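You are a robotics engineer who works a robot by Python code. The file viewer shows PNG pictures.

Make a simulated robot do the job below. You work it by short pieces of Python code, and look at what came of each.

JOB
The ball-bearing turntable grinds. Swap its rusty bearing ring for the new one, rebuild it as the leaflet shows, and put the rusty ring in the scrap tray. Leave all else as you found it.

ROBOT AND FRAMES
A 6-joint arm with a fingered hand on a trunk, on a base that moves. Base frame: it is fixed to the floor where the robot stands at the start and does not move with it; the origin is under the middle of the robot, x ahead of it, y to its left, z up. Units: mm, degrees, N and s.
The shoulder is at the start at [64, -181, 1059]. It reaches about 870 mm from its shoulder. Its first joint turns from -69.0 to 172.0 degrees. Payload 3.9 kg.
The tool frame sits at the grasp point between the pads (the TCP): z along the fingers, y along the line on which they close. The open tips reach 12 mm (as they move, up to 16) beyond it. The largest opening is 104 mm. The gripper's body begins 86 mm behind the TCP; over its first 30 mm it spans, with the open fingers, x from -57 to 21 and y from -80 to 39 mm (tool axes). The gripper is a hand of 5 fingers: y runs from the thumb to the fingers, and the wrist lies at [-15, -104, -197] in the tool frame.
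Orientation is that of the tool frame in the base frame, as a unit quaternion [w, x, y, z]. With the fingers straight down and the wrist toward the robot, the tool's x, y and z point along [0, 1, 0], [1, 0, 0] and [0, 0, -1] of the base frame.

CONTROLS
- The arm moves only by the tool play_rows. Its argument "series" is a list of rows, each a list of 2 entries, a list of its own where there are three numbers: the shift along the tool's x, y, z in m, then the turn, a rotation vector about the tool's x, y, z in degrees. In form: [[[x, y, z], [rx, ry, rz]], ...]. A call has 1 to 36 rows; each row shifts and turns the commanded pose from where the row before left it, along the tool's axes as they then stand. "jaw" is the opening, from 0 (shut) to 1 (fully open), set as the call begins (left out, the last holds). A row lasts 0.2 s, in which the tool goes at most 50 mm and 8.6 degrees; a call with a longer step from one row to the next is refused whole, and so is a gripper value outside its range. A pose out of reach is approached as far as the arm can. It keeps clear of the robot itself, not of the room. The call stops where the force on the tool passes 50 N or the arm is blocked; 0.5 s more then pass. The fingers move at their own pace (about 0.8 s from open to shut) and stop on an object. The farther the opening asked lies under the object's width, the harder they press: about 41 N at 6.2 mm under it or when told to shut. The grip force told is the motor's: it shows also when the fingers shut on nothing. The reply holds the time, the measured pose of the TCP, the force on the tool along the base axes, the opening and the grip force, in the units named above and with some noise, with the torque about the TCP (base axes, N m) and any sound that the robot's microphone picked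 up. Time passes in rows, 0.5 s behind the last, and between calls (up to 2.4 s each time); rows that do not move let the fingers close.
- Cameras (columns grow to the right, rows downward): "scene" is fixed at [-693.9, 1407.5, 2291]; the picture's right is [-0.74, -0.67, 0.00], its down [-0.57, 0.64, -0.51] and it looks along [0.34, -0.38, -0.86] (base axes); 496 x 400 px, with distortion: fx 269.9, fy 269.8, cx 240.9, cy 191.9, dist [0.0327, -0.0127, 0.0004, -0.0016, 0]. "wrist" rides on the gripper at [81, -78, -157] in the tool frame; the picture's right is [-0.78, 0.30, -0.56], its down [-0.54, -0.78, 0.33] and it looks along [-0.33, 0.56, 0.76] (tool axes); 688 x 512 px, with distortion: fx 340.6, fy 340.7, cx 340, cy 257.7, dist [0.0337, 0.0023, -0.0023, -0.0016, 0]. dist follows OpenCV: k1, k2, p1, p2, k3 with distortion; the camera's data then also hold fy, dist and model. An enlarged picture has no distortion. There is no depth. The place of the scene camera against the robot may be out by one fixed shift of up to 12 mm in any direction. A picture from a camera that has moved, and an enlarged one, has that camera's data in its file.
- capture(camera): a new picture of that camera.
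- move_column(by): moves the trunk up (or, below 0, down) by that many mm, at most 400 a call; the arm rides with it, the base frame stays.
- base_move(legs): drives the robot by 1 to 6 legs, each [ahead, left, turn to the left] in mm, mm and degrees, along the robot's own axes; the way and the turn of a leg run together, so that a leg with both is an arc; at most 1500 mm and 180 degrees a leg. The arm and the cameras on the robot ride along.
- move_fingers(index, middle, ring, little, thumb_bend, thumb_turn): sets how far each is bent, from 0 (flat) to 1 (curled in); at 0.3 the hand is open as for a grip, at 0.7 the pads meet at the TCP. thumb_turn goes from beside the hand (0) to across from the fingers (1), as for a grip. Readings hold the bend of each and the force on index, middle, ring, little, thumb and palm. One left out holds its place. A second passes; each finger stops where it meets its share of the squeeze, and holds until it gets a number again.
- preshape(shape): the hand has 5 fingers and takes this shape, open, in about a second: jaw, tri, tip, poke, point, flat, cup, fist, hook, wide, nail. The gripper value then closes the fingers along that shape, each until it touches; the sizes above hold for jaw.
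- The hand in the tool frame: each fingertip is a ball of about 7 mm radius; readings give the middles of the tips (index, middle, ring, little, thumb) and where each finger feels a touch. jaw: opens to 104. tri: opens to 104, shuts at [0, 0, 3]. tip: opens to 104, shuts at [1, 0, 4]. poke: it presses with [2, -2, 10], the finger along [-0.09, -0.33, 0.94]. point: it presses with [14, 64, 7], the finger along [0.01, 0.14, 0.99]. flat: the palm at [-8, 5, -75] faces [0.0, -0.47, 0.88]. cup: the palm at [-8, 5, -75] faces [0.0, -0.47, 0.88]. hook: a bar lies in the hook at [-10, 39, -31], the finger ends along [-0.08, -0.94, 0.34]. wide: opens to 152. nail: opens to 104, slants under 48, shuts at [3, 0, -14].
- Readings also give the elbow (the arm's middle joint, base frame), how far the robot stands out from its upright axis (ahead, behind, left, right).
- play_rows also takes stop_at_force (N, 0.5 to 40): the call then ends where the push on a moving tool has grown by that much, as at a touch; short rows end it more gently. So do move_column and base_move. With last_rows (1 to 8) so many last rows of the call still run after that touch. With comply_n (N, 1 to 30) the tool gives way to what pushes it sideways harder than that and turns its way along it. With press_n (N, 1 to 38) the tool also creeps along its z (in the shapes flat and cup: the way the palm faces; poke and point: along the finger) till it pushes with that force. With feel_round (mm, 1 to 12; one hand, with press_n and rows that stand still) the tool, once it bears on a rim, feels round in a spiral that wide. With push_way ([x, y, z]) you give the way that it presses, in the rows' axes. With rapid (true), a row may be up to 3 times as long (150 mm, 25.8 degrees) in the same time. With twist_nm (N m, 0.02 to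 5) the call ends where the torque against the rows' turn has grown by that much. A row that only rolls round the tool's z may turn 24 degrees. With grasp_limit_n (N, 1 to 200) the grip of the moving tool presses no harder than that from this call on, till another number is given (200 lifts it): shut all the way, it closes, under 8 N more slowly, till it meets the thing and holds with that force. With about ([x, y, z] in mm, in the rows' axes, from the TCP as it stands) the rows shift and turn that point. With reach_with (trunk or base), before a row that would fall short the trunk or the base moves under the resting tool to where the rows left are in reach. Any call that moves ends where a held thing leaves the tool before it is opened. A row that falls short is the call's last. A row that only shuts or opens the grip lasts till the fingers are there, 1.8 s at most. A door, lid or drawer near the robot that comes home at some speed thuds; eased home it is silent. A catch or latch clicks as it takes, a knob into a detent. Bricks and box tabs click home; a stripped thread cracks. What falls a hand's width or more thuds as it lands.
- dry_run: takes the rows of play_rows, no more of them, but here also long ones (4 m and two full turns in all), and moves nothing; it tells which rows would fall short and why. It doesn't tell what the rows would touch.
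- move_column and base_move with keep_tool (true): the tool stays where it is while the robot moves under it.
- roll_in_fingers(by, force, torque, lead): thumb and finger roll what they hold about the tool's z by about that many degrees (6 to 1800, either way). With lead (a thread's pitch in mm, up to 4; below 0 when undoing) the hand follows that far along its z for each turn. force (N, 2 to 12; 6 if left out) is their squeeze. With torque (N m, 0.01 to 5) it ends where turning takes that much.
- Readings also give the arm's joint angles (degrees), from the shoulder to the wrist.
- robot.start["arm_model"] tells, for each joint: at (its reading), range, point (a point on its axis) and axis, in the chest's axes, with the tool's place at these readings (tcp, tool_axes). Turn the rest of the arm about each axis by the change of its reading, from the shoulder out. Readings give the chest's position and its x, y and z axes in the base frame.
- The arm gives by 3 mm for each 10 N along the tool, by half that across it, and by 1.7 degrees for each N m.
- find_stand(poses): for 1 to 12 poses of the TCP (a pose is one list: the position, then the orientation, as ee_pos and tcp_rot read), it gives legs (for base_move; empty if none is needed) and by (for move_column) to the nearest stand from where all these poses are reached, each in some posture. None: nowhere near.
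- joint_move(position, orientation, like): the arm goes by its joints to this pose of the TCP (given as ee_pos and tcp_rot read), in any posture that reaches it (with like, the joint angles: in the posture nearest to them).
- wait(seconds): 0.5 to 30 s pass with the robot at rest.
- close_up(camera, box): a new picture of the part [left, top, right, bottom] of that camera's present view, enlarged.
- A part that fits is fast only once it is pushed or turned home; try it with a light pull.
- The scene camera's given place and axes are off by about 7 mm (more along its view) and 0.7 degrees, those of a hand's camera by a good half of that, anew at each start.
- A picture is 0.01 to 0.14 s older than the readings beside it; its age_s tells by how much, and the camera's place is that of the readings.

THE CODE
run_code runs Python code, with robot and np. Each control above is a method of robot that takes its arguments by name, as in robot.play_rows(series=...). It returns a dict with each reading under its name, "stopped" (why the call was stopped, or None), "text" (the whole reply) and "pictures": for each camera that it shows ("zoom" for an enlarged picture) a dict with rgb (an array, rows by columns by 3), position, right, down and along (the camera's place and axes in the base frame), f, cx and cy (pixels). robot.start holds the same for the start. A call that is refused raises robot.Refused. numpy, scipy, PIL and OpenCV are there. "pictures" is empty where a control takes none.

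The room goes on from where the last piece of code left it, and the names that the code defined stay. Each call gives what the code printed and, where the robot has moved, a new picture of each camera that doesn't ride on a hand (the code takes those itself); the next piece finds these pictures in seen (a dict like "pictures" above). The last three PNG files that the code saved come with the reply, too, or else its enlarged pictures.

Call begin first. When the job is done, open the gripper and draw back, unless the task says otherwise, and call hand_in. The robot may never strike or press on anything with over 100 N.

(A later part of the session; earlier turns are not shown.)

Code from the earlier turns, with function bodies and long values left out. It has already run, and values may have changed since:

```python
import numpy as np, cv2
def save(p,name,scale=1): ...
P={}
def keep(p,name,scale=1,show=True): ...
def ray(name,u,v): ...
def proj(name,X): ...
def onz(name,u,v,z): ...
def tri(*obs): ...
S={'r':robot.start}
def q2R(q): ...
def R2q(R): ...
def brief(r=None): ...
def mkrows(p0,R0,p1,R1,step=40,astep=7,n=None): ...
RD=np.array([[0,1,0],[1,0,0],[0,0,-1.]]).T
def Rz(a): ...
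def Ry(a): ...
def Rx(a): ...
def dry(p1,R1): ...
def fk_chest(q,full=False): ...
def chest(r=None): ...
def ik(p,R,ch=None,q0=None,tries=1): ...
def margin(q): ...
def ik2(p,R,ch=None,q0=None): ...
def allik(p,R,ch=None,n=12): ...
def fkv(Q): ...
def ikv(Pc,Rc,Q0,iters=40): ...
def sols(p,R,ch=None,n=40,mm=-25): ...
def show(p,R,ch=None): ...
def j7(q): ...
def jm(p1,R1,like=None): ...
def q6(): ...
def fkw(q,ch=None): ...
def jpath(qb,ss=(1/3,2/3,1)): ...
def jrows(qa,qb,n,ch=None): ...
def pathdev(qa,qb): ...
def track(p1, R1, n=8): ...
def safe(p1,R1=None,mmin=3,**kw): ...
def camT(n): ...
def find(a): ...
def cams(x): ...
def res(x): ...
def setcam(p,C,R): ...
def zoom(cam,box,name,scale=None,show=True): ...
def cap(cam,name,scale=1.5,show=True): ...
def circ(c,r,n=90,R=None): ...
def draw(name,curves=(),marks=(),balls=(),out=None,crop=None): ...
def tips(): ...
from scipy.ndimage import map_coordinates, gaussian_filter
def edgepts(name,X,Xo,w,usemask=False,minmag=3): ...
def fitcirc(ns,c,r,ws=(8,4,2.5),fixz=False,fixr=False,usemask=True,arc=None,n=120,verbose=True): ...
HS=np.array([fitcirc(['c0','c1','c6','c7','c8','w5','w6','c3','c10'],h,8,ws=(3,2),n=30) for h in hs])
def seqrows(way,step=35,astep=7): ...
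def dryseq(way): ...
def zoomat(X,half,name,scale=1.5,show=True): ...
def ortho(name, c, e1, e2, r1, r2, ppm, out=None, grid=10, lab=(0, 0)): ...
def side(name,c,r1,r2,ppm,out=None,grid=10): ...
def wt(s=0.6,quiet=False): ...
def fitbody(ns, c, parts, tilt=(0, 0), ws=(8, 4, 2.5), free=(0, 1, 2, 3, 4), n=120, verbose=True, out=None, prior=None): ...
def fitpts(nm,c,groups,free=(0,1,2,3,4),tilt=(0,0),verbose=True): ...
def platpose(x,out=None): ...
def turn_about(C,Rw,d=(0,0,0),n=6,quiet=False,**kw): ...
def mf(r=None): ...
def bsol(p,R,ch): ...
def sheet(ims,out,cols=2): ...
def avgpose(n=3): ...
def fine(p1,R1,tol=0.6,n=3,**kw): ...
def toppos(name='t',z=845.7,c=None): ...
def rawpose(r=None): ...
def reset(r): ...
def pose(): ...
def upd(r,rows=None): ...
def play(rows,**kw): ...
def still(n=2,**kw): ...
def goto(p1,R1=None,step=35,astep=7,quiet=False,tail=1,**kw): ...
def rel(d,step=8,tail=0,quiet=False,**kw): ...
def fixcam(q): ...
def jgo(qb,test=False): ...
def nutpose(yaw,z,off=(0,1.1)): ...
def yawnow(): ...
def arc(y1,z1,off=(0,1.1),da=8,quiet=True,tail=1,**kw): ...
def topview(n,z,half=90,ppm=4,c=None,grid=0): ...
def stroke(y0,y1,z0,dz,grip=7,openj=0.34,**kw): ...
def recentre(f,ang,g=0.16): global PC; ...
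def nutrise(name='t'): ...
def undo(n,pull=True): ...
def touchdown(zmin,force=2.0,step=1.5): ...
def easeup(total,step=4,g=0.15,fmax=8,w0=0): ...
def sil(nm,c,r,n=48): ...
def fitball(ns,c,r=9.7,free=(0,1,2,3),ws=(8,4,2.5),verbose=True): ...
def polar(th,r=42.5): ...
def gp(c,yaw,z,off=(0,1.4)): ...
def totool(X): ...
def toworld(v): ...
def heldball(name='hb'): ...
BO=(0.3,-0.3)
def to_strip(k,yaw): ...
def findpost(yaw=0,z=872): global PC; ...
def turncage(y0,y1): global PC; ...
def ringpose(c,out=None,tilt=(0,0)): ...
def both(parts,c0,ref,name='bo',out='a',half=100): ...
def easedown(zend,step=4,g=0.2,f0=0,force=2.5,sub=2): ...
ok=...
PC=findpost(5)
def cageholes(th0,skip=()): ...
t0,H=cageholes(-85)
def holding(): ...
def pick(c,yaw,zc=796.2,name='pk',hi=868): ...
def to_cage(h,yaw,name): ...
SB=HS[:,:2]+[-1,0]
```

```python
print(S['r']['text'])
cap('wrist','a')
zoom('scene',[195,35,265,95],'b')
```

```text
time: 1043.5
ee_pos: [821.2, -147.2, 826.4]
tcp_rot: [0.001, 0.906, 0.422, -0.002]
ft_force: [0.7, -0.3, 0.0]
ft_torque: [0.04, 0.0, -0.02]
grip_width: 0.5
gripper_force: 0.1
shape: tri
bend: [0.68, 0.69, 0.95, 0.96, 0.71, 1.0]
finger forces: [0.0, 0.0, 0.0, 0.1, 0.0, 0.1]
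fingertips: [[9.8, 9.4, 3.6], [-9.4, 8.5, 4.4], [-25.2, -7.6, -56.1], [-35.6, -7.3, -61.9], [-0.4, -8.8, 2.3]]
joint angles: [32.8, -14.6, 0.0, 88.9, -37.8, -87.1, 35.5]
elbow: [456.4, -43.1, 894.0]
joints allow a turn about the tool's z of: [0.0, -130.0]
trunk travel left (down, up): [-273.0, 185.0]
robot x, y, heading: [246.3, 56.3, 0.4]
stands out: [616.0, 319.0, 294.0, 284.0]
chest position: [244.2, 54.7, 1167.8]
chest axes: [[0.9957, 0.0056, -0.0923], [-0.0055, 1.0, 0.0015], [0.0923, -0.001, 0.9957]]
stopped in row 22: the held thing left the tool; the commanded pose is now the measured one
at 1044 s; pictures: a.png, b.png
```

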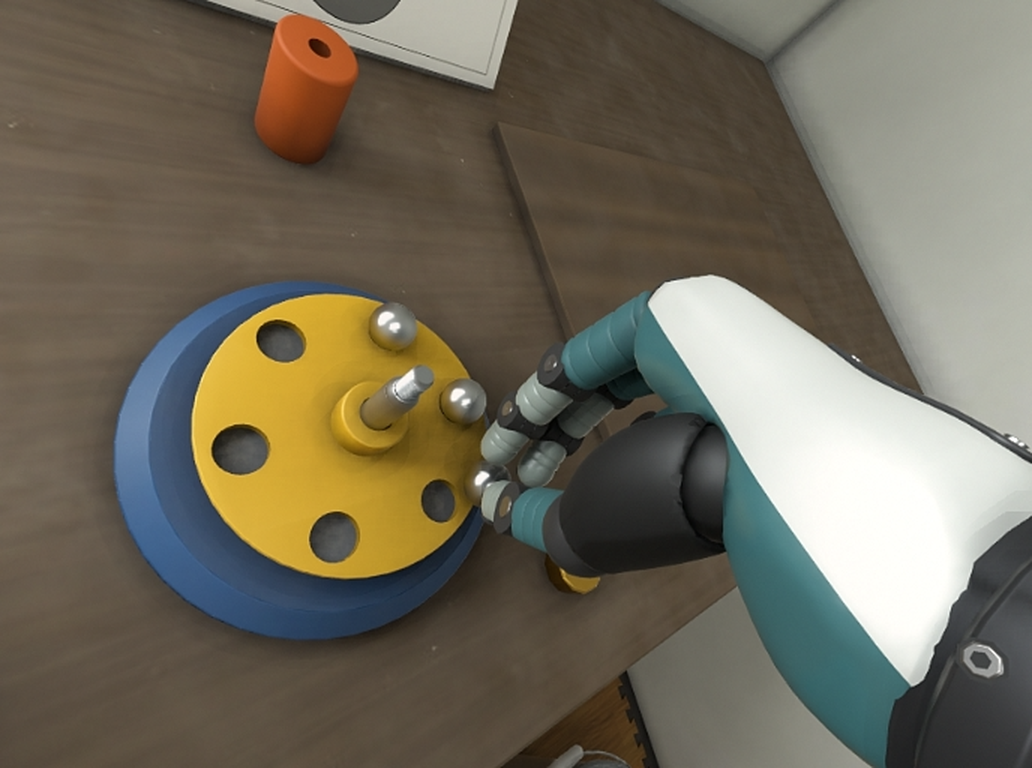

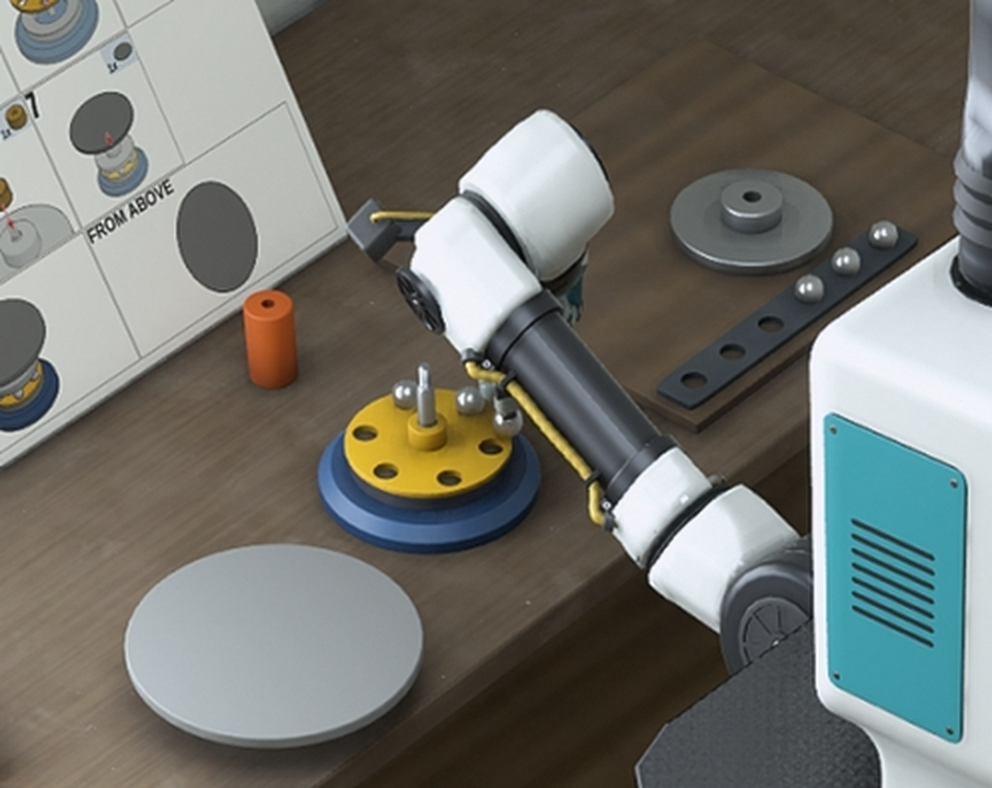

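```python
print(tri(('a',487,482),('b',507,423)))
cap('wrist','f0',1,False)
wt(0.5);cap('wrist','f1',1,False)
wt(1.0);cap('wrist','f2',1,False);zoom('scene',[195,35,305,145],'f3',1,False)
sheet([P[n]['rgb'] for n in ('f0','f1','f2','f3')],'c')
```

```text
(array([ 824.23, -150.37,  794.6 ]), array([3.05, 3.05]))
t 1044.0 pos [821.2, -147.3, 826.4] q [0.001, 0.906, 0.422, -0.002] F [0.6, 0.5, -0.1] T [0.01, -0.02, 0.01] w 0.0 gf 7.9 ff [0.1, 0.0, 0.1, 0.0, 0.1, 0.0]  
t 1045.0 pos [821.2, -147.2, 826.4] q [0.001, 0.906, 0.422, -0.002] F [-1.0, 0.5, -0.7] T [0.01, 0.01, -0.04] w 0.0 gf 7.3 ff [0.1, 0.0, 0.0, 0.0, 0.0, 0.0]
at 1045 s; pictures: scene, c.png
```

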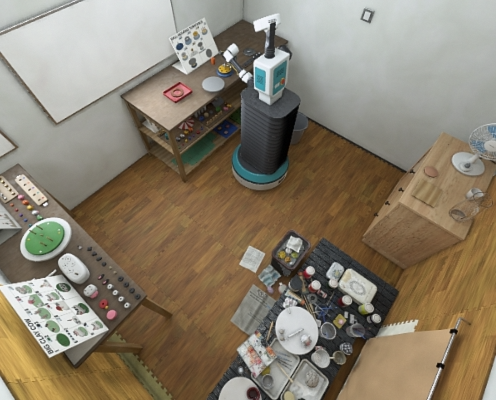

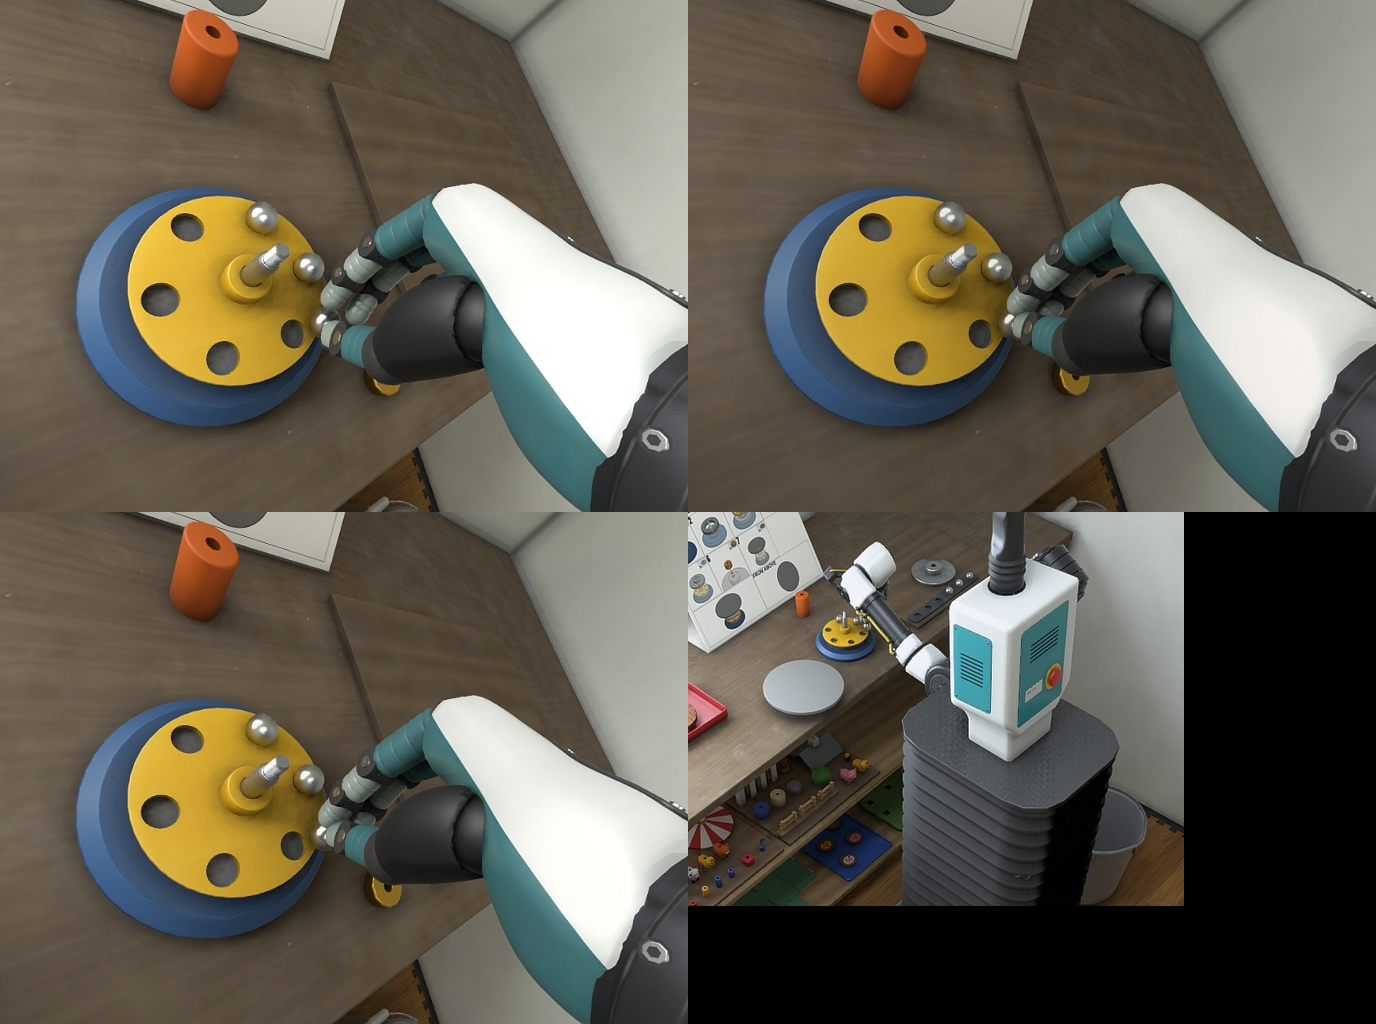

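```python
p,R=pose()
for zz in (868,826,803):
    for yaw in (-42,-30,-20): print(zz,yaw,end=' ');dryseq([([822,-135,zz],Rz(yaw)@RD)])
dryseq([(p+[0,-5,30],R)])
rel([0,-5,30],step=6,tail=2)
zoomat([830,-145,800],55,'g0',1.5)
```

```text
868 -42 would fall short: row 1 (row 1: the arm would meet the robot's body; short by 44.0 mm and 2.0 degrees; another posture of the arm reaches the last pose; with reach_with the robot looks for a place from which the rows are in reach)
868 -30 would fall short: row 1, 2 (row 1: the arm would meet the robot's body; short by 20.0 mm and 5.0 degrees; the last pose is in reach with the trunk moved by -50.0 mm; with reach_with the robot looks for a place from which the rows are in reach)
868 -20 every row is in reach
826 -42 would fall short: row 1 (row 1: the arm would meet the robot's body; short by 12.0 mm and 2.0 degrees; another posture of the arm reaches the last pose; with reach_with the robot looks for a place from which the rows are in reach)
826 -30 would fall short: row 1, 2 (row 1: the arm would meet the robot's body; short by 6.0 mm and 5.0 degrees; the last pose is in reach with the trunk moved by -100.0 mm; with reach_with the robot looks for a place from which the rows are in reach)
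826 -20 every row is in reach
803 -42 would fall short: row 1 (row 1: the arm would meet the robot's body; short by 26.0 mm and 2.0 degrees; another posture of the arm reaches the last pose; with reach_with the robot looks for a place from which the rows are in reach)
803 -30 would fall short: row 1, 2 (row 1: the arm would meet the robot's body; short by 13.0 mm and 5.0 degrees; the last pose is in reach with the trunk moved by 100.0 mm; with reach_with the robot looks for a place from which the rows are in reach)
803 -20 would fall short: row 1 (row 1: the arm would meet the robot's body; short by 5.0 mm and 4.0 degrees; another posture of the arm reaches the last pose; with reach_with the robot looks for a place from which the rows are in reach)
every row is in reach
t 1046.8 pos [820.8, -150.5, 855.8] q [0.001, 0.906, 0.422, -0.002] F [-0.2, -0.3, -0.1] T [-0.01, 0.01, 0.01] w 0.0 gf 8.2 ff [0.0, 0.0, 0.0, 0.1, 0.1, 0.1]
at 1047 s; pictures: scene, g0.png
```

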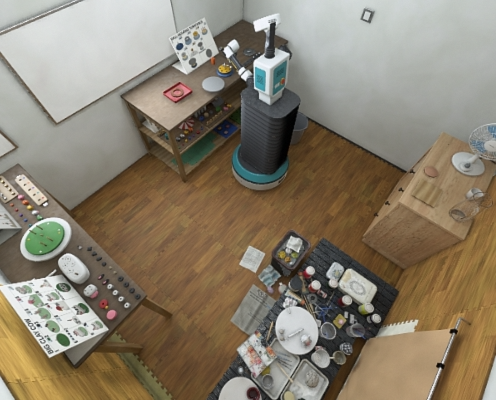

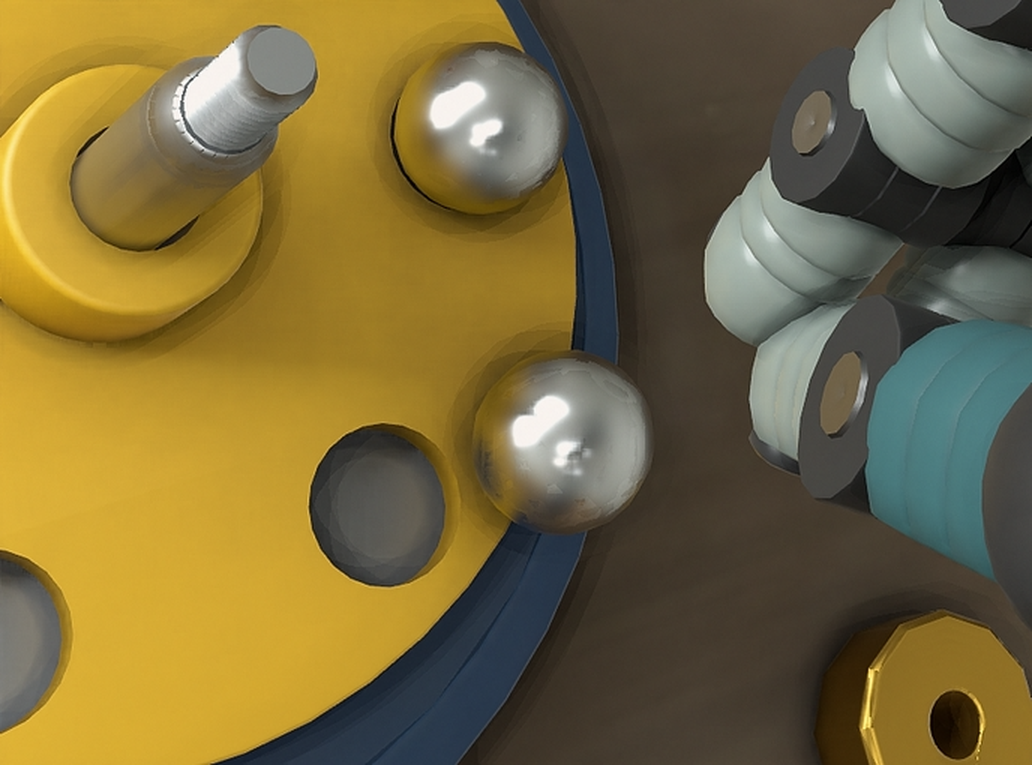

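```python
def safe(p1,R1=None,**kw):
    p0,R0=pose()
    if R1 is None: R1=R0
    t=robot.dry_run(series=mkrows(p0,R0,p1,R1,50,8))['text'].split('\n')[0]
    if not t.startswith('every'): raise RuntimeError(t)
    r=goto(p1,R1,**kw)
    if not r['stopped'] and np.linalg.norm(np.array(r['ee_pos'])-p1)>4: raise RuntimeError('fell short')
    return r
safe([822,-190,885],Rz(-25)@RD,step=12,quiet=True)
r=upd(robot.base_move(legs=[[0,100,0]]));brief();print(r['robot x, y, heading'])
r=upd(robot.preshape(shape='tip'));still(4,jaw=0.6)
ns=[]
for p1,yaw in (([825,-175,860],-40),([830,-185,850],20)):
    safe(p1,Rz(yaw)@RD,quiet=True,tail=2);n=f'g{yaw}';zoomat([830,-145,800],55,n,1,show=False);ns.append(n)
X=onz('g0',564,442,800)
LB=fitball(ns+['g0'],X,9.7,free=(0,1,2),ws=(16,8,4));NB=fitball(ns+['g0'],onz('g0',481,128,796.2),9.7,free=(0,1,2),ws=(16,8,4))
HH=fitcirc(ns+['g0'],onz('g0',384,504,790.4),8.5,fixr=True,ws=(14,7,4),n=40)
PC=np.array([855.8,-108.0]);print(np.linalg.norm(LB[:2]-PC))
sheet([draw(n,[sil(n,LB[:3],9.7),sil(n,NB[:3],9.7),circ(HH[:3],8.5,24)],out=False) for n in ns],'a')
for yaw in (-55,-45,-35): print(yaw,end=' ');dryseq([([*LB[:2],860],Rz(yaw)@RD),([*LB[:2],803],Rz(yaw)@RD),([*HH[:2],803],Rz(yaw)@RD),([*HH[:2],868],Rz(yaw)@RD)])
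```

```text
t 1049.9 pos [821.4, -87.3, 886.7] q [0.0, 0.843, 0.538, 0.0] F [0.0, -0.7, 0.0] T [0.02, 0.03, -0.01] w 0.0 gf 8.1 ff [0.1, 0.1, 0.0, 0.1, 0.0, 0.0]  
[247.4, 151.4, 0.2]
[ 822.54 -150.37  797.1     9.7 ] n 108 med 0.93
[ 860.21 -152.72  791.95    9.7 ] n 112 med 1.42
[ 821.32 -133.11  787.97    8.5 ] n 100 med 1.13
53.864289139852595
-55 every row is in reach
-45 every row is in reach
-35 every row is in reach
at 1056 s; pictures: scene, a.png
```

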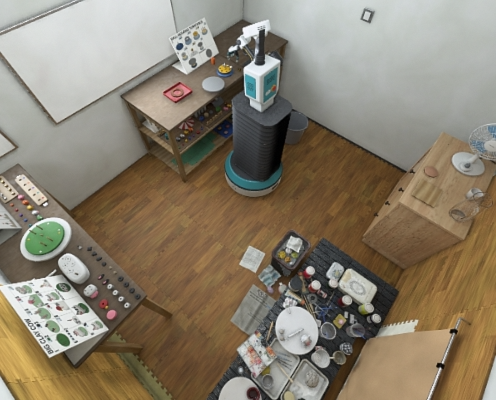

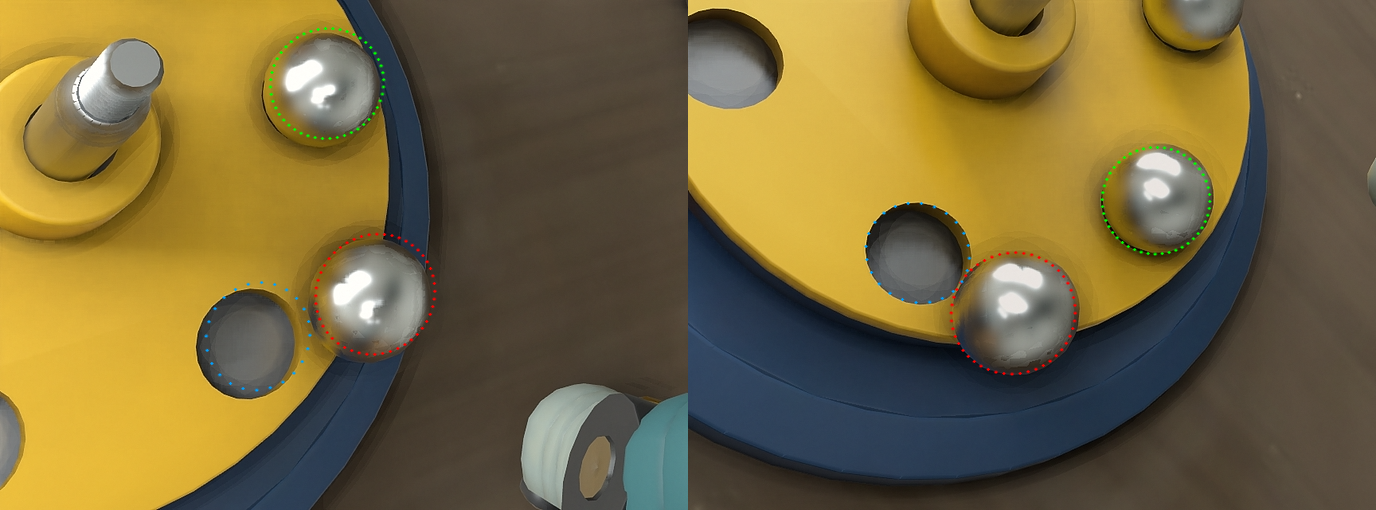

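```python
safe([825,-175,885],Rz(-30)@RD,quiet=True)
r=upd(robot.preshape(shape='tri'));r=still(5,jaw=0.26)
c=np.array([823.0,-149.3,800.1])
safe(*gp(c,-50,850,BO),quiet=True,step=15);safe(*gp(c,-50,826,BO),quiet=True,step=6,tail=2)
zoomat(c,45,'a',1,show=False);b=fitball(['a'],c,9.7,free=(0,1),ws=(22,10,4));b3=fitball(['a'],b[:3],9.7,free=(0,1,2),ws=(6,3))
nb=fitball(['a'],[860,-151,796.2],9.7,free=(0,1),ws=(22,10,4));print(totool(nb))
goto(*gp(b,-50,812,BO),step=3,quiet=True,tail=2)
zoomat(c,45,'b',1,show=False);b=fitball(['b'],b[:3],9.7,free=(0,1),ws=(14,8,4));print(totool(b),S['r']['fingertips'],S['r']['finger forces'])
sheet([draw('a',[sil('a',b[:3],9.7)],out=False),draw('b',[sil('b',b[:3],9.7)],out=False)],'a')
```

```text
[ 822.4  -149.77  800.1     9.7 ] n 43 med 0.91
[ 822.13 -151.23  797.68    9.7 ] n 38 med 0.65
[ 859.26 -151.59  796.2     9.7 ] n 21 med 0.34
[26.91 25.3  29.21]
[ 821.92 -149.02  800.1     9.7 ] n 41 med 0.96
[ 0.29 -0.91 12.12] [[7.8, 21.0, 4.0], [-9.4, 19.8, 3.9], [-24.9, -7.1, -54.1], [-36.6, -7.9, -62.5], [-0.2, -21.2, 2.3]] [0.1, 0.0, 0.1, 0.1, 0.1, 0.0]
at 1066 s; pictures: scene, a.png
```

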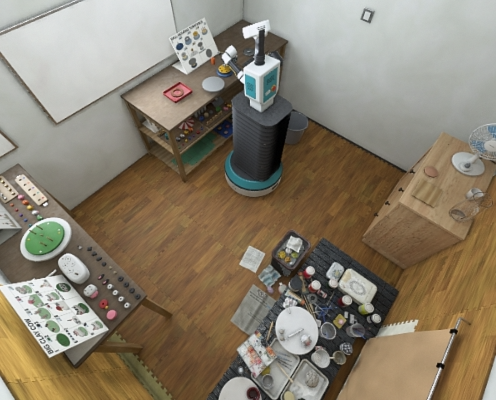

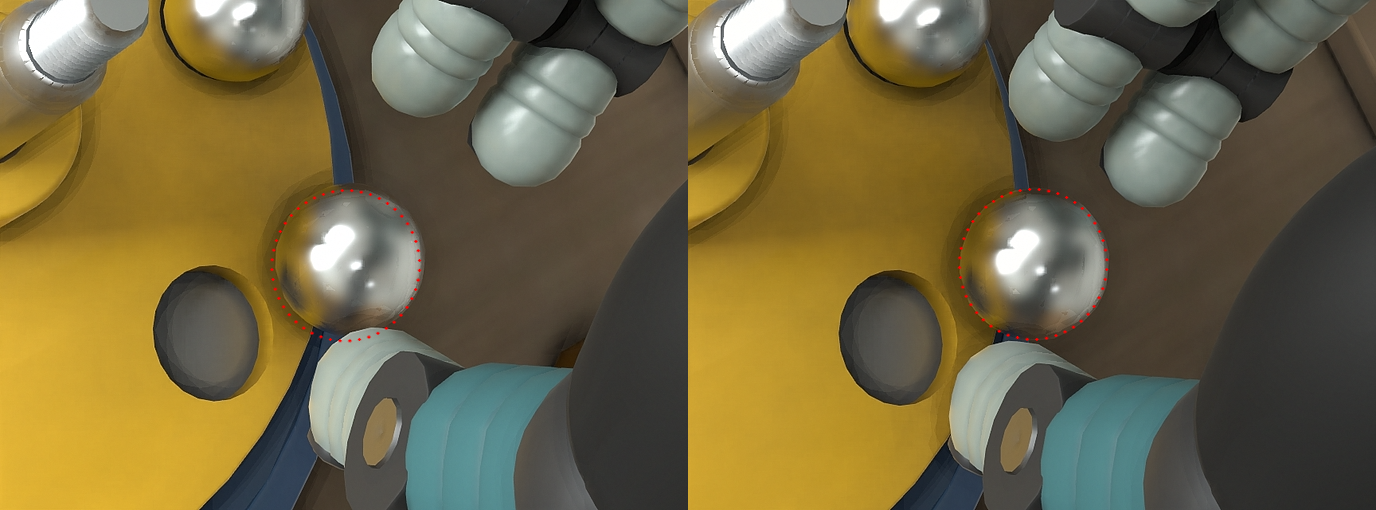

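```python
rel(pose()[1]@np.array([0.4,-0.8,7.2]),step=2,quiet=True,tail=2,stop_at_force=1.5)
zoomat(c,40,'b',1,show=False);b=fitball(['b'],b[:3],9.7,free=(0,1,2),ws=(14,8,4));v=totool(b);print(v,S['r']['finger forces'])
assert abs(v[0])<2 and abs(v[1])<2.5
r=still(8,jaw=0.0,grasp_limit_n=6);print(r['grip_width'],r['finger forces'],r['touch'],mf())
r=still(2,jaw=0.0,grasp_limit_n=9)
r=rel([0,0,3],step=1.5,tail=3,quiet=True);print(r['grip_width'],r['finger forces'],r['touch'],mf())
zoomat(c,45,'a',1.2);
```

```text
[ 822.62 -148.99  800.72    9.7 ] n 44 med 0.97
[0.09 0.16 4.38] [0.1, 0.0, 0.1, 0.0, 0.0, 0.0]
12.1 [2.2, 3.4, 0.0, 0.0, 5.2, 0.1] [[6.5, 8.6, 2.5], [-5.6, 7.4, 3.6], None, None, [0.9, -9.4, 3.0]] [-0.07  0.03 -0.19]
11.4 [4.0, 4.6, 0.0, 0.0, 8.7, 0.1] [[7.2, 9.3, 3.4], [-6.3, 7.6, 2.8], None, None, [1.0, -8.9, 2.9]] [ 0.41 -0.55 -0.62]
at 1071 s; pictures: scene, a.png
```

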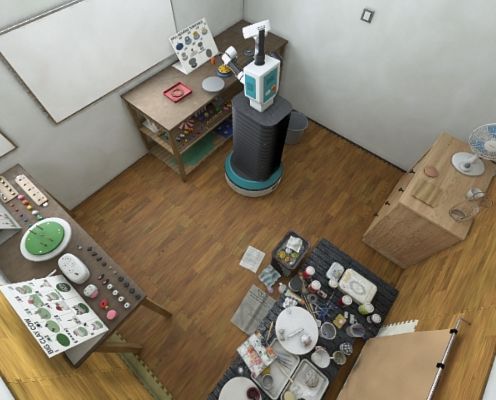

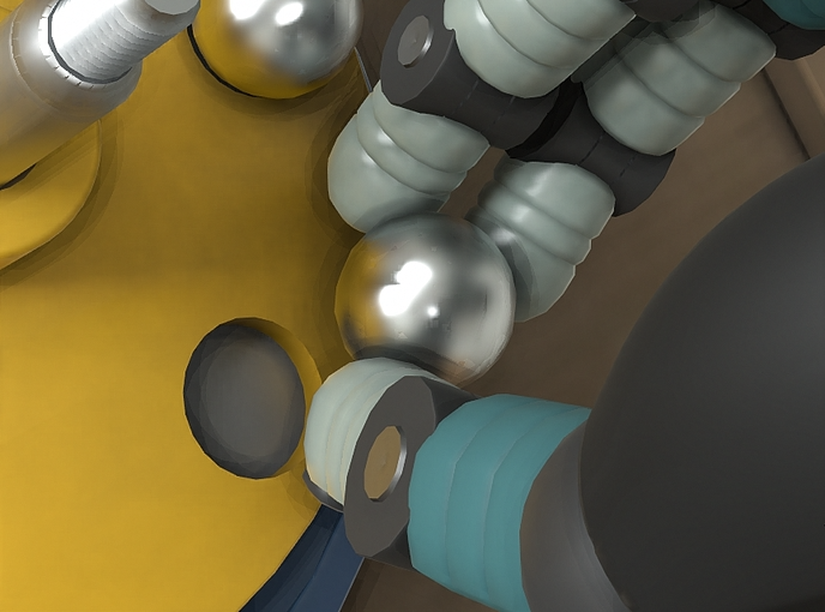

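```python
x=fitcirc(['a'],onz('a',252,397,790.4),8.5,fixr=True,fixz=True,ws=(12,6,3),n=40)
safe(*gp(x,-52,808,(0.3,0)),step=4,quiet=True,tail=1)
r=touchdown(799,force=1.5,step=1);z=pose()[0][2];print(z,r['touch'])
assert z<806
r=still(4,jaw=0.23);print(mf(),r['finger forces'])
rel([0,0,25],step=6,quiet=True,tail=1);rel([0,0,45],step=15,quiet=True)
safe([PC[0]+5,PC[1]-55,880],RD,quiet=True,tail=2);zoomat([*PC,795],85,'ch',1.5,show=False);sheet([topview('ch',790.4,70,5,grid=10)],'a',1)
```

```text
[ 821.32 -132.26  790.4     8.5 ] n 32 med 0.7
t 1074.3 pos [821.7, -132.5, 805.1] q [-0.002, 0.945, 0.327, -0.002] F [0.2, -0.5, -0.3] T [0.02, 0.0, 0.02] w 11.5 gf 9.1 ff [5.3, 6.2, 0.0, 0.1, 9.6, 0.0] STOP stopped in row 6: the force on the tool changed by as much as was asked; the commanded pose now lies on the row's line, as far along as the tool got
805.1 [[5.3, 9.1, 3.8], [-6.2, 7.8, 3.8], None, None, [0.9, -10.0, 3.3]]
[ 0.17 -0.08  0.28] [0.1, 0.1, 0.1, 0.0, 0.2, 0.0]
at 1081 s; pictures: scene, a.png
```

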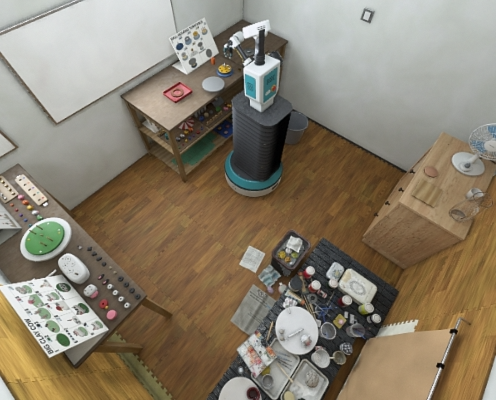

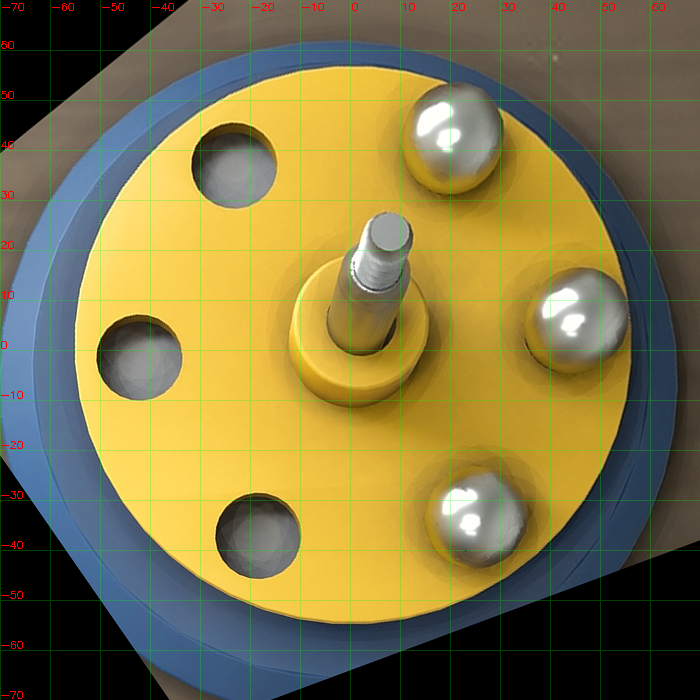

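```python
def turncage(y0,y1):
    global PC
    still(2,jaw=0.3);PC=findpost(y0)
    t=robot.dry_run(series=seqrows([nutpose(y0,804.5)]+[nutpose(y,804.5) for y in np.linspace(y0,y1,5)[1:]]+[nutpose(y1,870)],60,12))['text'].split('\n')[0]
    if not t.startswith('every'): raise RuntimeError(t)
    goto(*nutpose(y0,808,(0,0.3)),step=7,quiet=True,tail=0,stop_at_force=2)
    if S['r']['stopped']: raise RuntimeError('touch')
    goto(*nutpose(y0,804.8,(0,0.3)),step=2,quiet=True,stop_at_force=2)
    r=still(7,jaw=0.0,grasp_limit_n=5);print(r['grip_width'],r['touch'],mf())
    r=arc(y1,pose()[0][2],off=(0,0.3),da=5,tail=3);print(r['grip_width'],mf(),r['ft_torque'])
    still(3,jaw=0.3);rel([0,0,65],step=12,quiet=True,tail=2)
turncage(55,-42)
safe([PC[0]+5,PC[1]-55,880],RD,quiet=True,tail=2);zoomat([*PC,795],85,'ch',1.5,show=False);sheet([topview('ch',790.4,70,5,grid=10)],'a',1)
```

```text
post [ 855.77 -107.95] [-0.03  0.05]
18.0 [[5.6, 11.0, 4.4], [-6.4, 12.9, 3.8], None, None, [-0.6, -12.3, 2.4]] [ 0.07 -0.12 -0.2 ]
17.3 [ 0.74  0.83 -0.26] [0.0, 0.01, -0.01]
at 1099 s; pictures: scene, a.png
```

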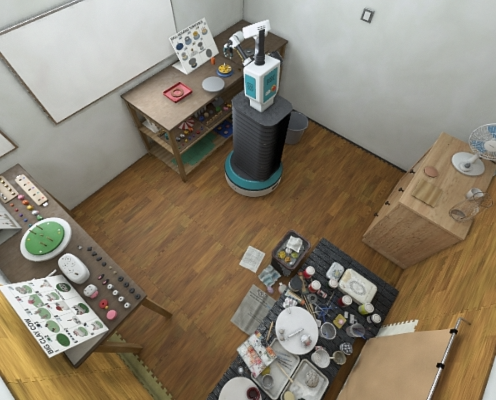

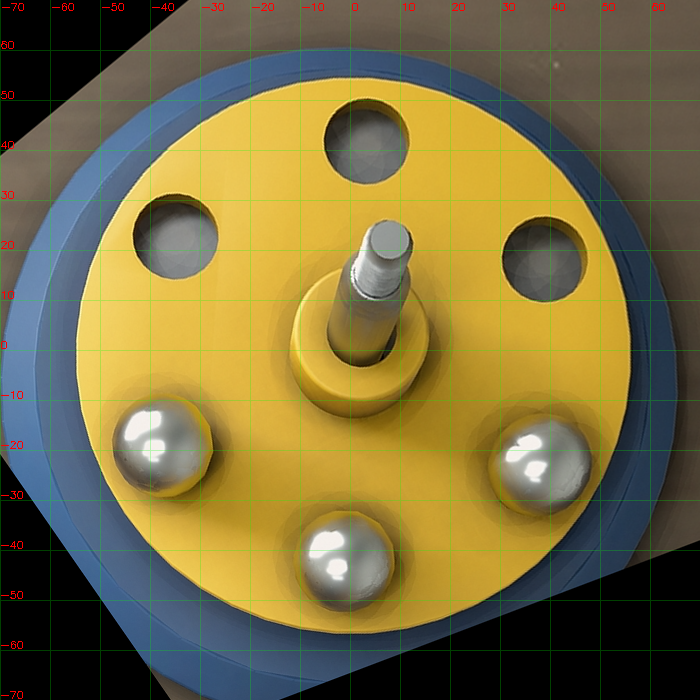

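```python
turncage(38,-46)
t0,H=cageholes(-87,skip=(2,3,4));draw('ch',[circ(h[:3],8.5,24) for h in H],out='a')
for k in (3,4,5):
    for yaw in (-25,-10): print(k,yaw,np.round(bsol([*SB[k],785],Rz(yaw)@RD,chest())[1:]))
```

```text
post [ 856.61 -108.56] [ 0.84 -0.61]
15.5 [[6.2, 11.1, 4.7], [-6.2, 10.8, 3.7], None, None, [0.0, -13.3, 3.0]] [0.32 0.38 0.05]
16.2 [ 1.28  0.66 -0.26] [-0.02, -0.03, 0.0]
turn -90.0 [ -90.9   -29.66   30.     90.    150.   -148.89] [42.93 40.66 42.5  42.5  42.5  44.89]
3 -25 [ 0. 53. 71.]
3 -10 [ 0. 53. 61.]
4 -25 [ 0. 53. 55.]
4 -10 [ 0. 47. 42.]
5 -25 [ 0. 30. 22.]
5 -10 [16. 15.  3.]
at 1118 s; pictures: scene, a.png
```

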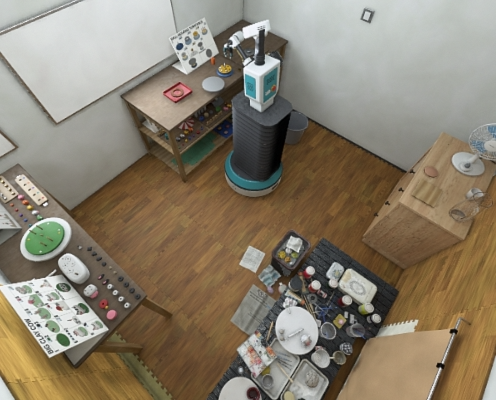

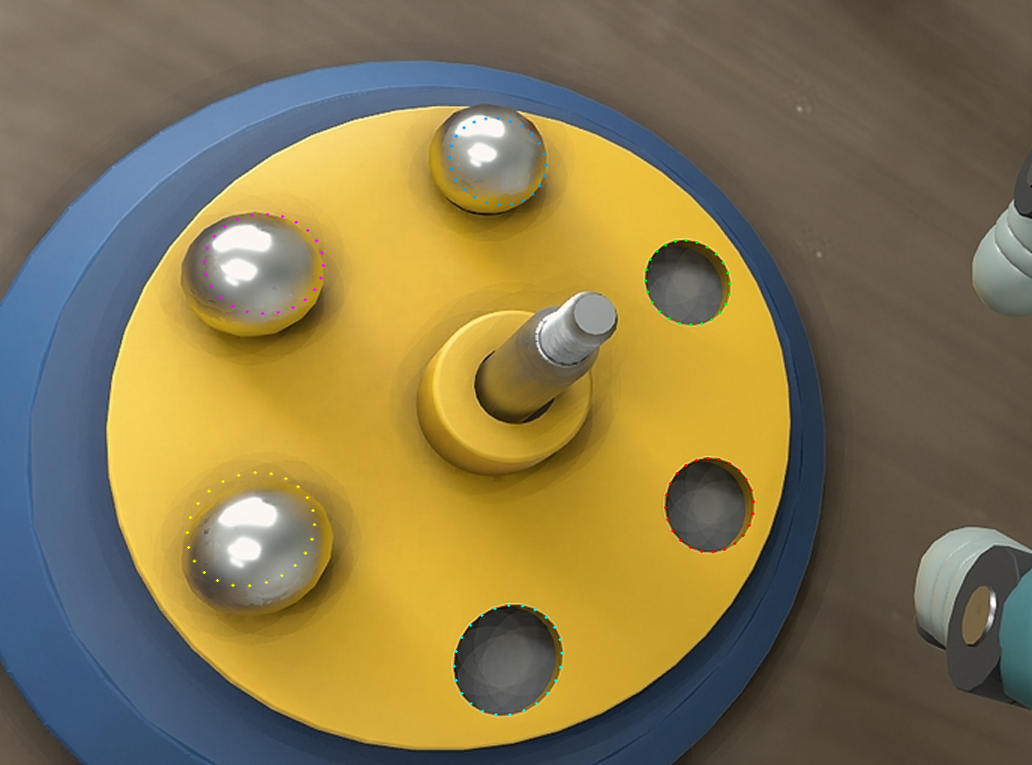

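```python
def reachok(way):
    t=robot.dry_run(series=seqrows(way,80,14))['text'].split('\n')[0]
    if not t.startswith('every'): raise RuntimeError(t)
def pick(c,yaw,zc=796.2,name='pk',hi=868):
    p=pose()[0]
    if p[2]<hi-15: goto([p[0],p[1],hi-5],step=20,quiet=True,tail=0)
    still(1,jaw=0.25);reachok([gp(c,yaw,hi,BO),gp(c,yaw,zc+3,BO)])
    safe(*gp(c,yaw,hi,BO),quiet=True,tail=0);safe(*gp(c,yaw,zc+24,BO),step=12,quiet=True,tail=2)
    b=np.array([c[0],c[1],zc])
    for attempt in range(3):
        zoomat(b[:3],45,name,1,show=False);b=fitball([name],b[:3],9.7,free=(0,1),ws=(26,12,5),verbose=False);print('ball',b[:2],b[:2]-c[:2])
        if np.linalg.norm(b[:2]-c[:2])>5: raise RuntimeError('ball not where expected')
        r=goto(*gp(b,yaw,zc+11.5,(0,0.3)),step=4,quiet=True,tail=0,stop_at_force=2)
        if r['stopped']: raise RuntimeError('early touch')
        r=touchdown(zc+3,force=2,step=1);z=pose()[0][2]
        if z>zc+10.5: raise RuntimeError('high touch')
        zoomat([c[0],c[1],zc],40,'pq',1,show=False);v=totool(fitball(['pq'],toworld([0,0,7.1]),9.7,free=(0,1),ws=(18,8,4),verbose=False));print('in tool',v)
        rel(pose()[1]@np.array([np.clip(v[0],-1.5,1.5),np.clip(v[1],-1,1)*0.5,0.3]),quiet=True,tail=1)
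        r=still(7,jaw=0.0,grasp_limit_n=6);r=still(2,jaw=0.0,grasp_limit_n=8.5);print('grip',z,r['grip_width'],r['touch'],mf())
        r=rel([0,0,4],step=2,tail=5,quiet=True);print('   up',r['grip_width'],r['finger forces'],r['touch'],mf())
        if holding() and min(r['finger forces'][:2])>1.8 and r['finger forces'][4]>5 and np.mean([r['touch'][i][2] for i in (0,1,4)])<5.4: return b
        print('   regrip');touchdown(zc+3,force=1.5,step=1);still(4,jaw=0.25);rel([0,0,16],quiet=True,tail=2)
    raise RuntimeError('poor grip')
def to_cage(h,yaw,name):
    p,R=pose();reachok([([p[0],p[1],868],R),gp(h,yaw,868,BO),gp(h,yaw,800,BO)])
    goto([p[0],p[1],868],step=14,quiet=True,tail=0)
    if not holding(): raise RuntimeError('lost ball')
    safe(*gp(h,yaw,868,BO),step=22,astep=5,quiet=True,tail=0);safe(*gp(h,yaw,826,BO),step=10,quiet=True,tail=2,stop_at_force=3)
    if not holding() or S['r']['stopped']: raise RuntimeError('lost ball or touch')
    zoomat(h[:3],30,'sh',1,show=False);x=fitcirc(['sh'],h[:3],8.5,ws=(34,16,7,4),fixz=True,fixr=True,n=40,arc=(-0.3,1.1),verbose=False)
    print('hole',x[:2]-h[:2],S['r']['finger forces'])
    if np.linalg.norm(x[:2]-h[:2])>4: raise RuntimeError('hole not where expected')
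    safe(*gp(x,yaw,809,BO),step=6,quiet=True,tail=0,stop_at_force=2.5)
    r=touchdown(800,force=1.5,step=1);z=pose()[0][2]
    if z>807.8: raise RuntimeError('ball stands high')
    r=still(4,jaw=0.23);print('released at',z,mf(),r['finger forces'])
    rel([0,0,25],step=6,quiet=True,tail=1);zoomat(h[:3],55,name,1,show=False)
reachok([gp(H[5],-54,868,BO),gp(H[5],-54,800,BO)])
pick(SB[3],-8,zc=778.1,name='pk1');to_cage(H[5]+[0.7,0,0,0],-54,'d1')
sheet([P[n]['rgb'] for n in ('pk1','pq','sh','d1')],'b')
```

```text
ball [ 792.31 -424.15] [-0.24 -0.6 ]
t 1126.7 pos [791.3, -423.6, 784.0] q [0.001, 0.754, 0.657, -0.001] F [-1.5, -1.1, 1.6] T [-0.04, -0.02, -0.06] w 24.7 gf 0.1 ff [0.1, 2.1, 0.0, 0.0, 0.0, 0.1] STOP stopped in row 9: the force on the tool changed by as much as was asked; the commanded pose now lies on the row's line, as far along as the tool got
in tool [-0.44  0.53  7.1 ]
grip 784.0 9.8 [[5.2, 8.7, 6.3], [-6.6, 10.5, 6.0], None, None, [0.7, -9.7, 5.9]] [-0.4   1.    2.75]
   up 10.4 [3.6, 4.7, 0.0, 0.0, 6.2, 0.1] [[5.2, 7.9, 4.1], [-5.9, 10.1, 5.2], None, None, [0.2, -8.0, 5.8]] [-0.09 -0.01 -0.29]
hole [-0.34  1.62] [4.2, 6.2, 0.0, 0.0, 7.8, 0.0]
t 1141.1 pos [820.4, -131.3, 808.8] q [-0.002, 0.952, 0.307, 0.001] F [0.0, 0.9, 1.2] T [0.01, -0.01, 0.0] w 9.1 gf 8.7 ff [3.6, 6.8, 0.1, 0.1, 8.1, 0.0] STOP stopped in row 3: the force on the tool changed by as much as was asked; the commanded pose now lies on the row's line, as far along as the tool got
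Traceback (most recent call last):
  File "code112", line 40, in <module>
    pick(SB[3],-8,zc=778.1,name='pk1');to_cage(H[5]+[0.7,0,0,0],-54,'d1')
                                       ~~~~~~~^^^^^^^^^^^^^^^^^^^^^^^^^^^
  File "code112", line 36, in to_cage
    if z>807.8: raise RuntimeError('ball stands high')
                ^^^^^^^^^^^^^^^^^^^^^^^^^^^^^^^^^^^^^^
RuntimeError: ball stands high
at 1141 s; pictures: scene, 1218_zoom.png, 1222_zoom.png, 1234_zoom.png
```

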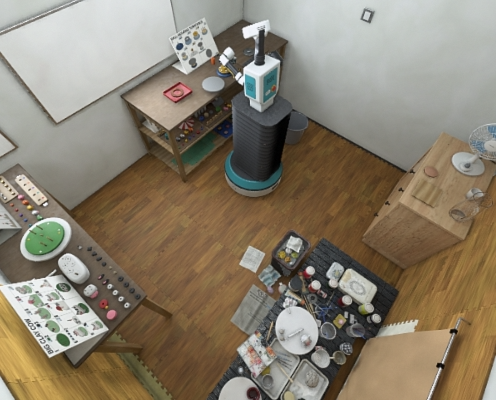

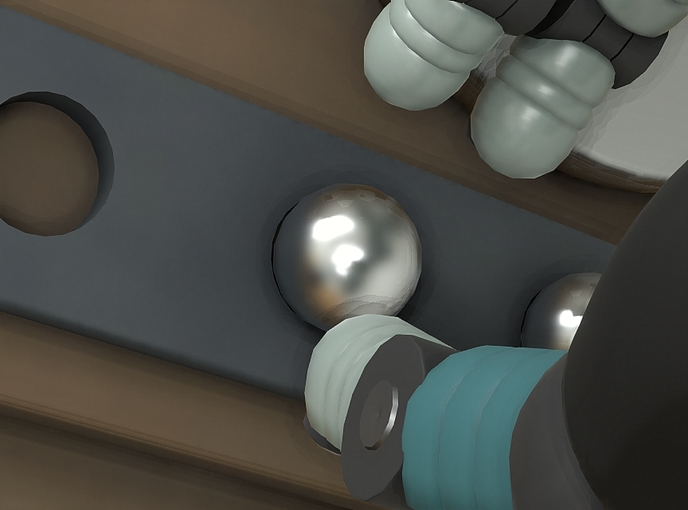

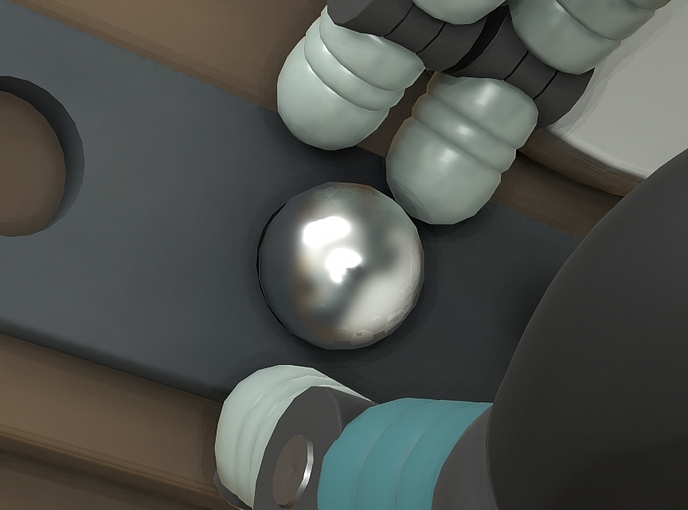

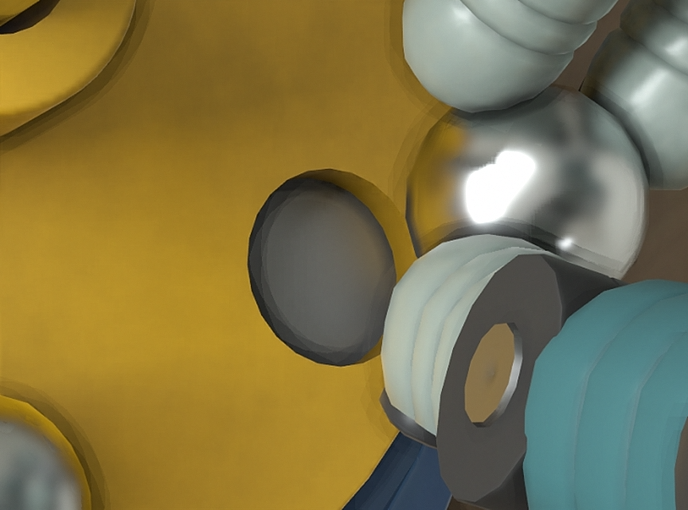

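```python
zoomat([*H[5][:2],795],40,'a',1.5,show=False)
b=fitball(['a'],toworld([0,0.5,9]),9.7,free=(0,1,2),ws=(20,10,4));print(totool(b))
x=fitcirc(['a'],[820,-130.5,790.4],8.5,fixr=True,fixz=True,ws=(14,7,3),n=60,arc=(0.2,1.1))
draw('a',[sil('a',b[:3],9.7),circ(x[:3],8.5,30)]);print(S['r']['touch'],pose()[0])
```

```text
[ 819.1  -132.33  799.65    9.7 ] n 35 med 0.74
[-1.69  0.11  9.14]
[ 820.12 -131.47  790.4     8.5 ] n 18 med 0.12
[[5.1, 8.1, 6.5], [-6.7, 10.0, 6.0], None, None, [-1.8, -7.8, 5.4]] [ 820.4 -131.3  808.8]
at 1141 s; pictures: a.png
```

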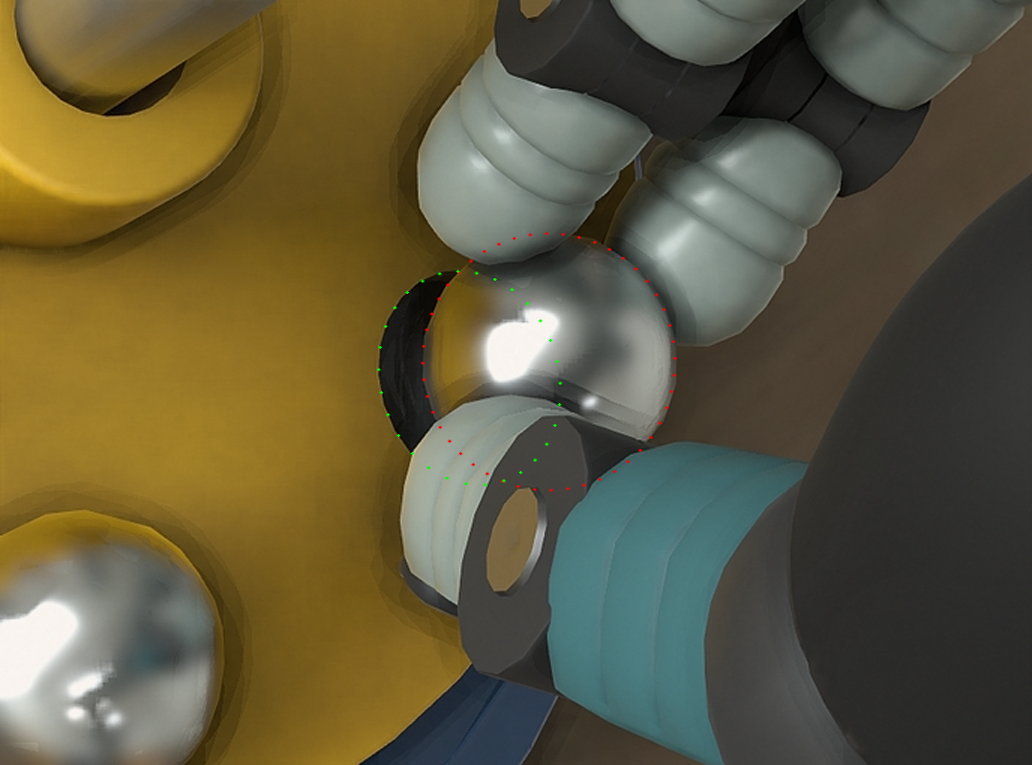

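```python
rel(pose()[1]@np.array([1.8,0,0]),quiet=True,tail=1)
r=touchdown(800,force=2,step=1);z=pose()[0][2];print(z)
zoomat([*H[5][:2],795],40,'a',1,show=False)
if z<807.6:
    r=still(4,jaw=0.23);print('released at',z,mf(),r['finger forces'])
    rel([0,0,25],step=6,quiet=True,tail=1);zoomat(H[5][:3],55,'d1',1,show=False)
    sheet([P['a']['rgb'],P['d1']['rgb']],'a')
```

```text
t 1143.0 pos [821.3, -129.2, 806.8] q [-0.002, 0.952, 0.307, 0.001] F [0.1, 0.2, 0.1] T [-0.01, 0.0, 0.0] w 9.2 gf 8.1 ff [3.4, 7.1, 0.0, 0.0, 7.9, 0.1] STOP stopped in row 4: the force on the tool changed by as much as was asked; the commanded pose now lies on the row's line, as far along as the tool got
806.8
released at 806.8 [-0.04 -0.3   0.35] [0.0, 0.0, 0.1, 0.0, 0.0, 0.0]
at 1146 s; pictures: scene, a.png
```

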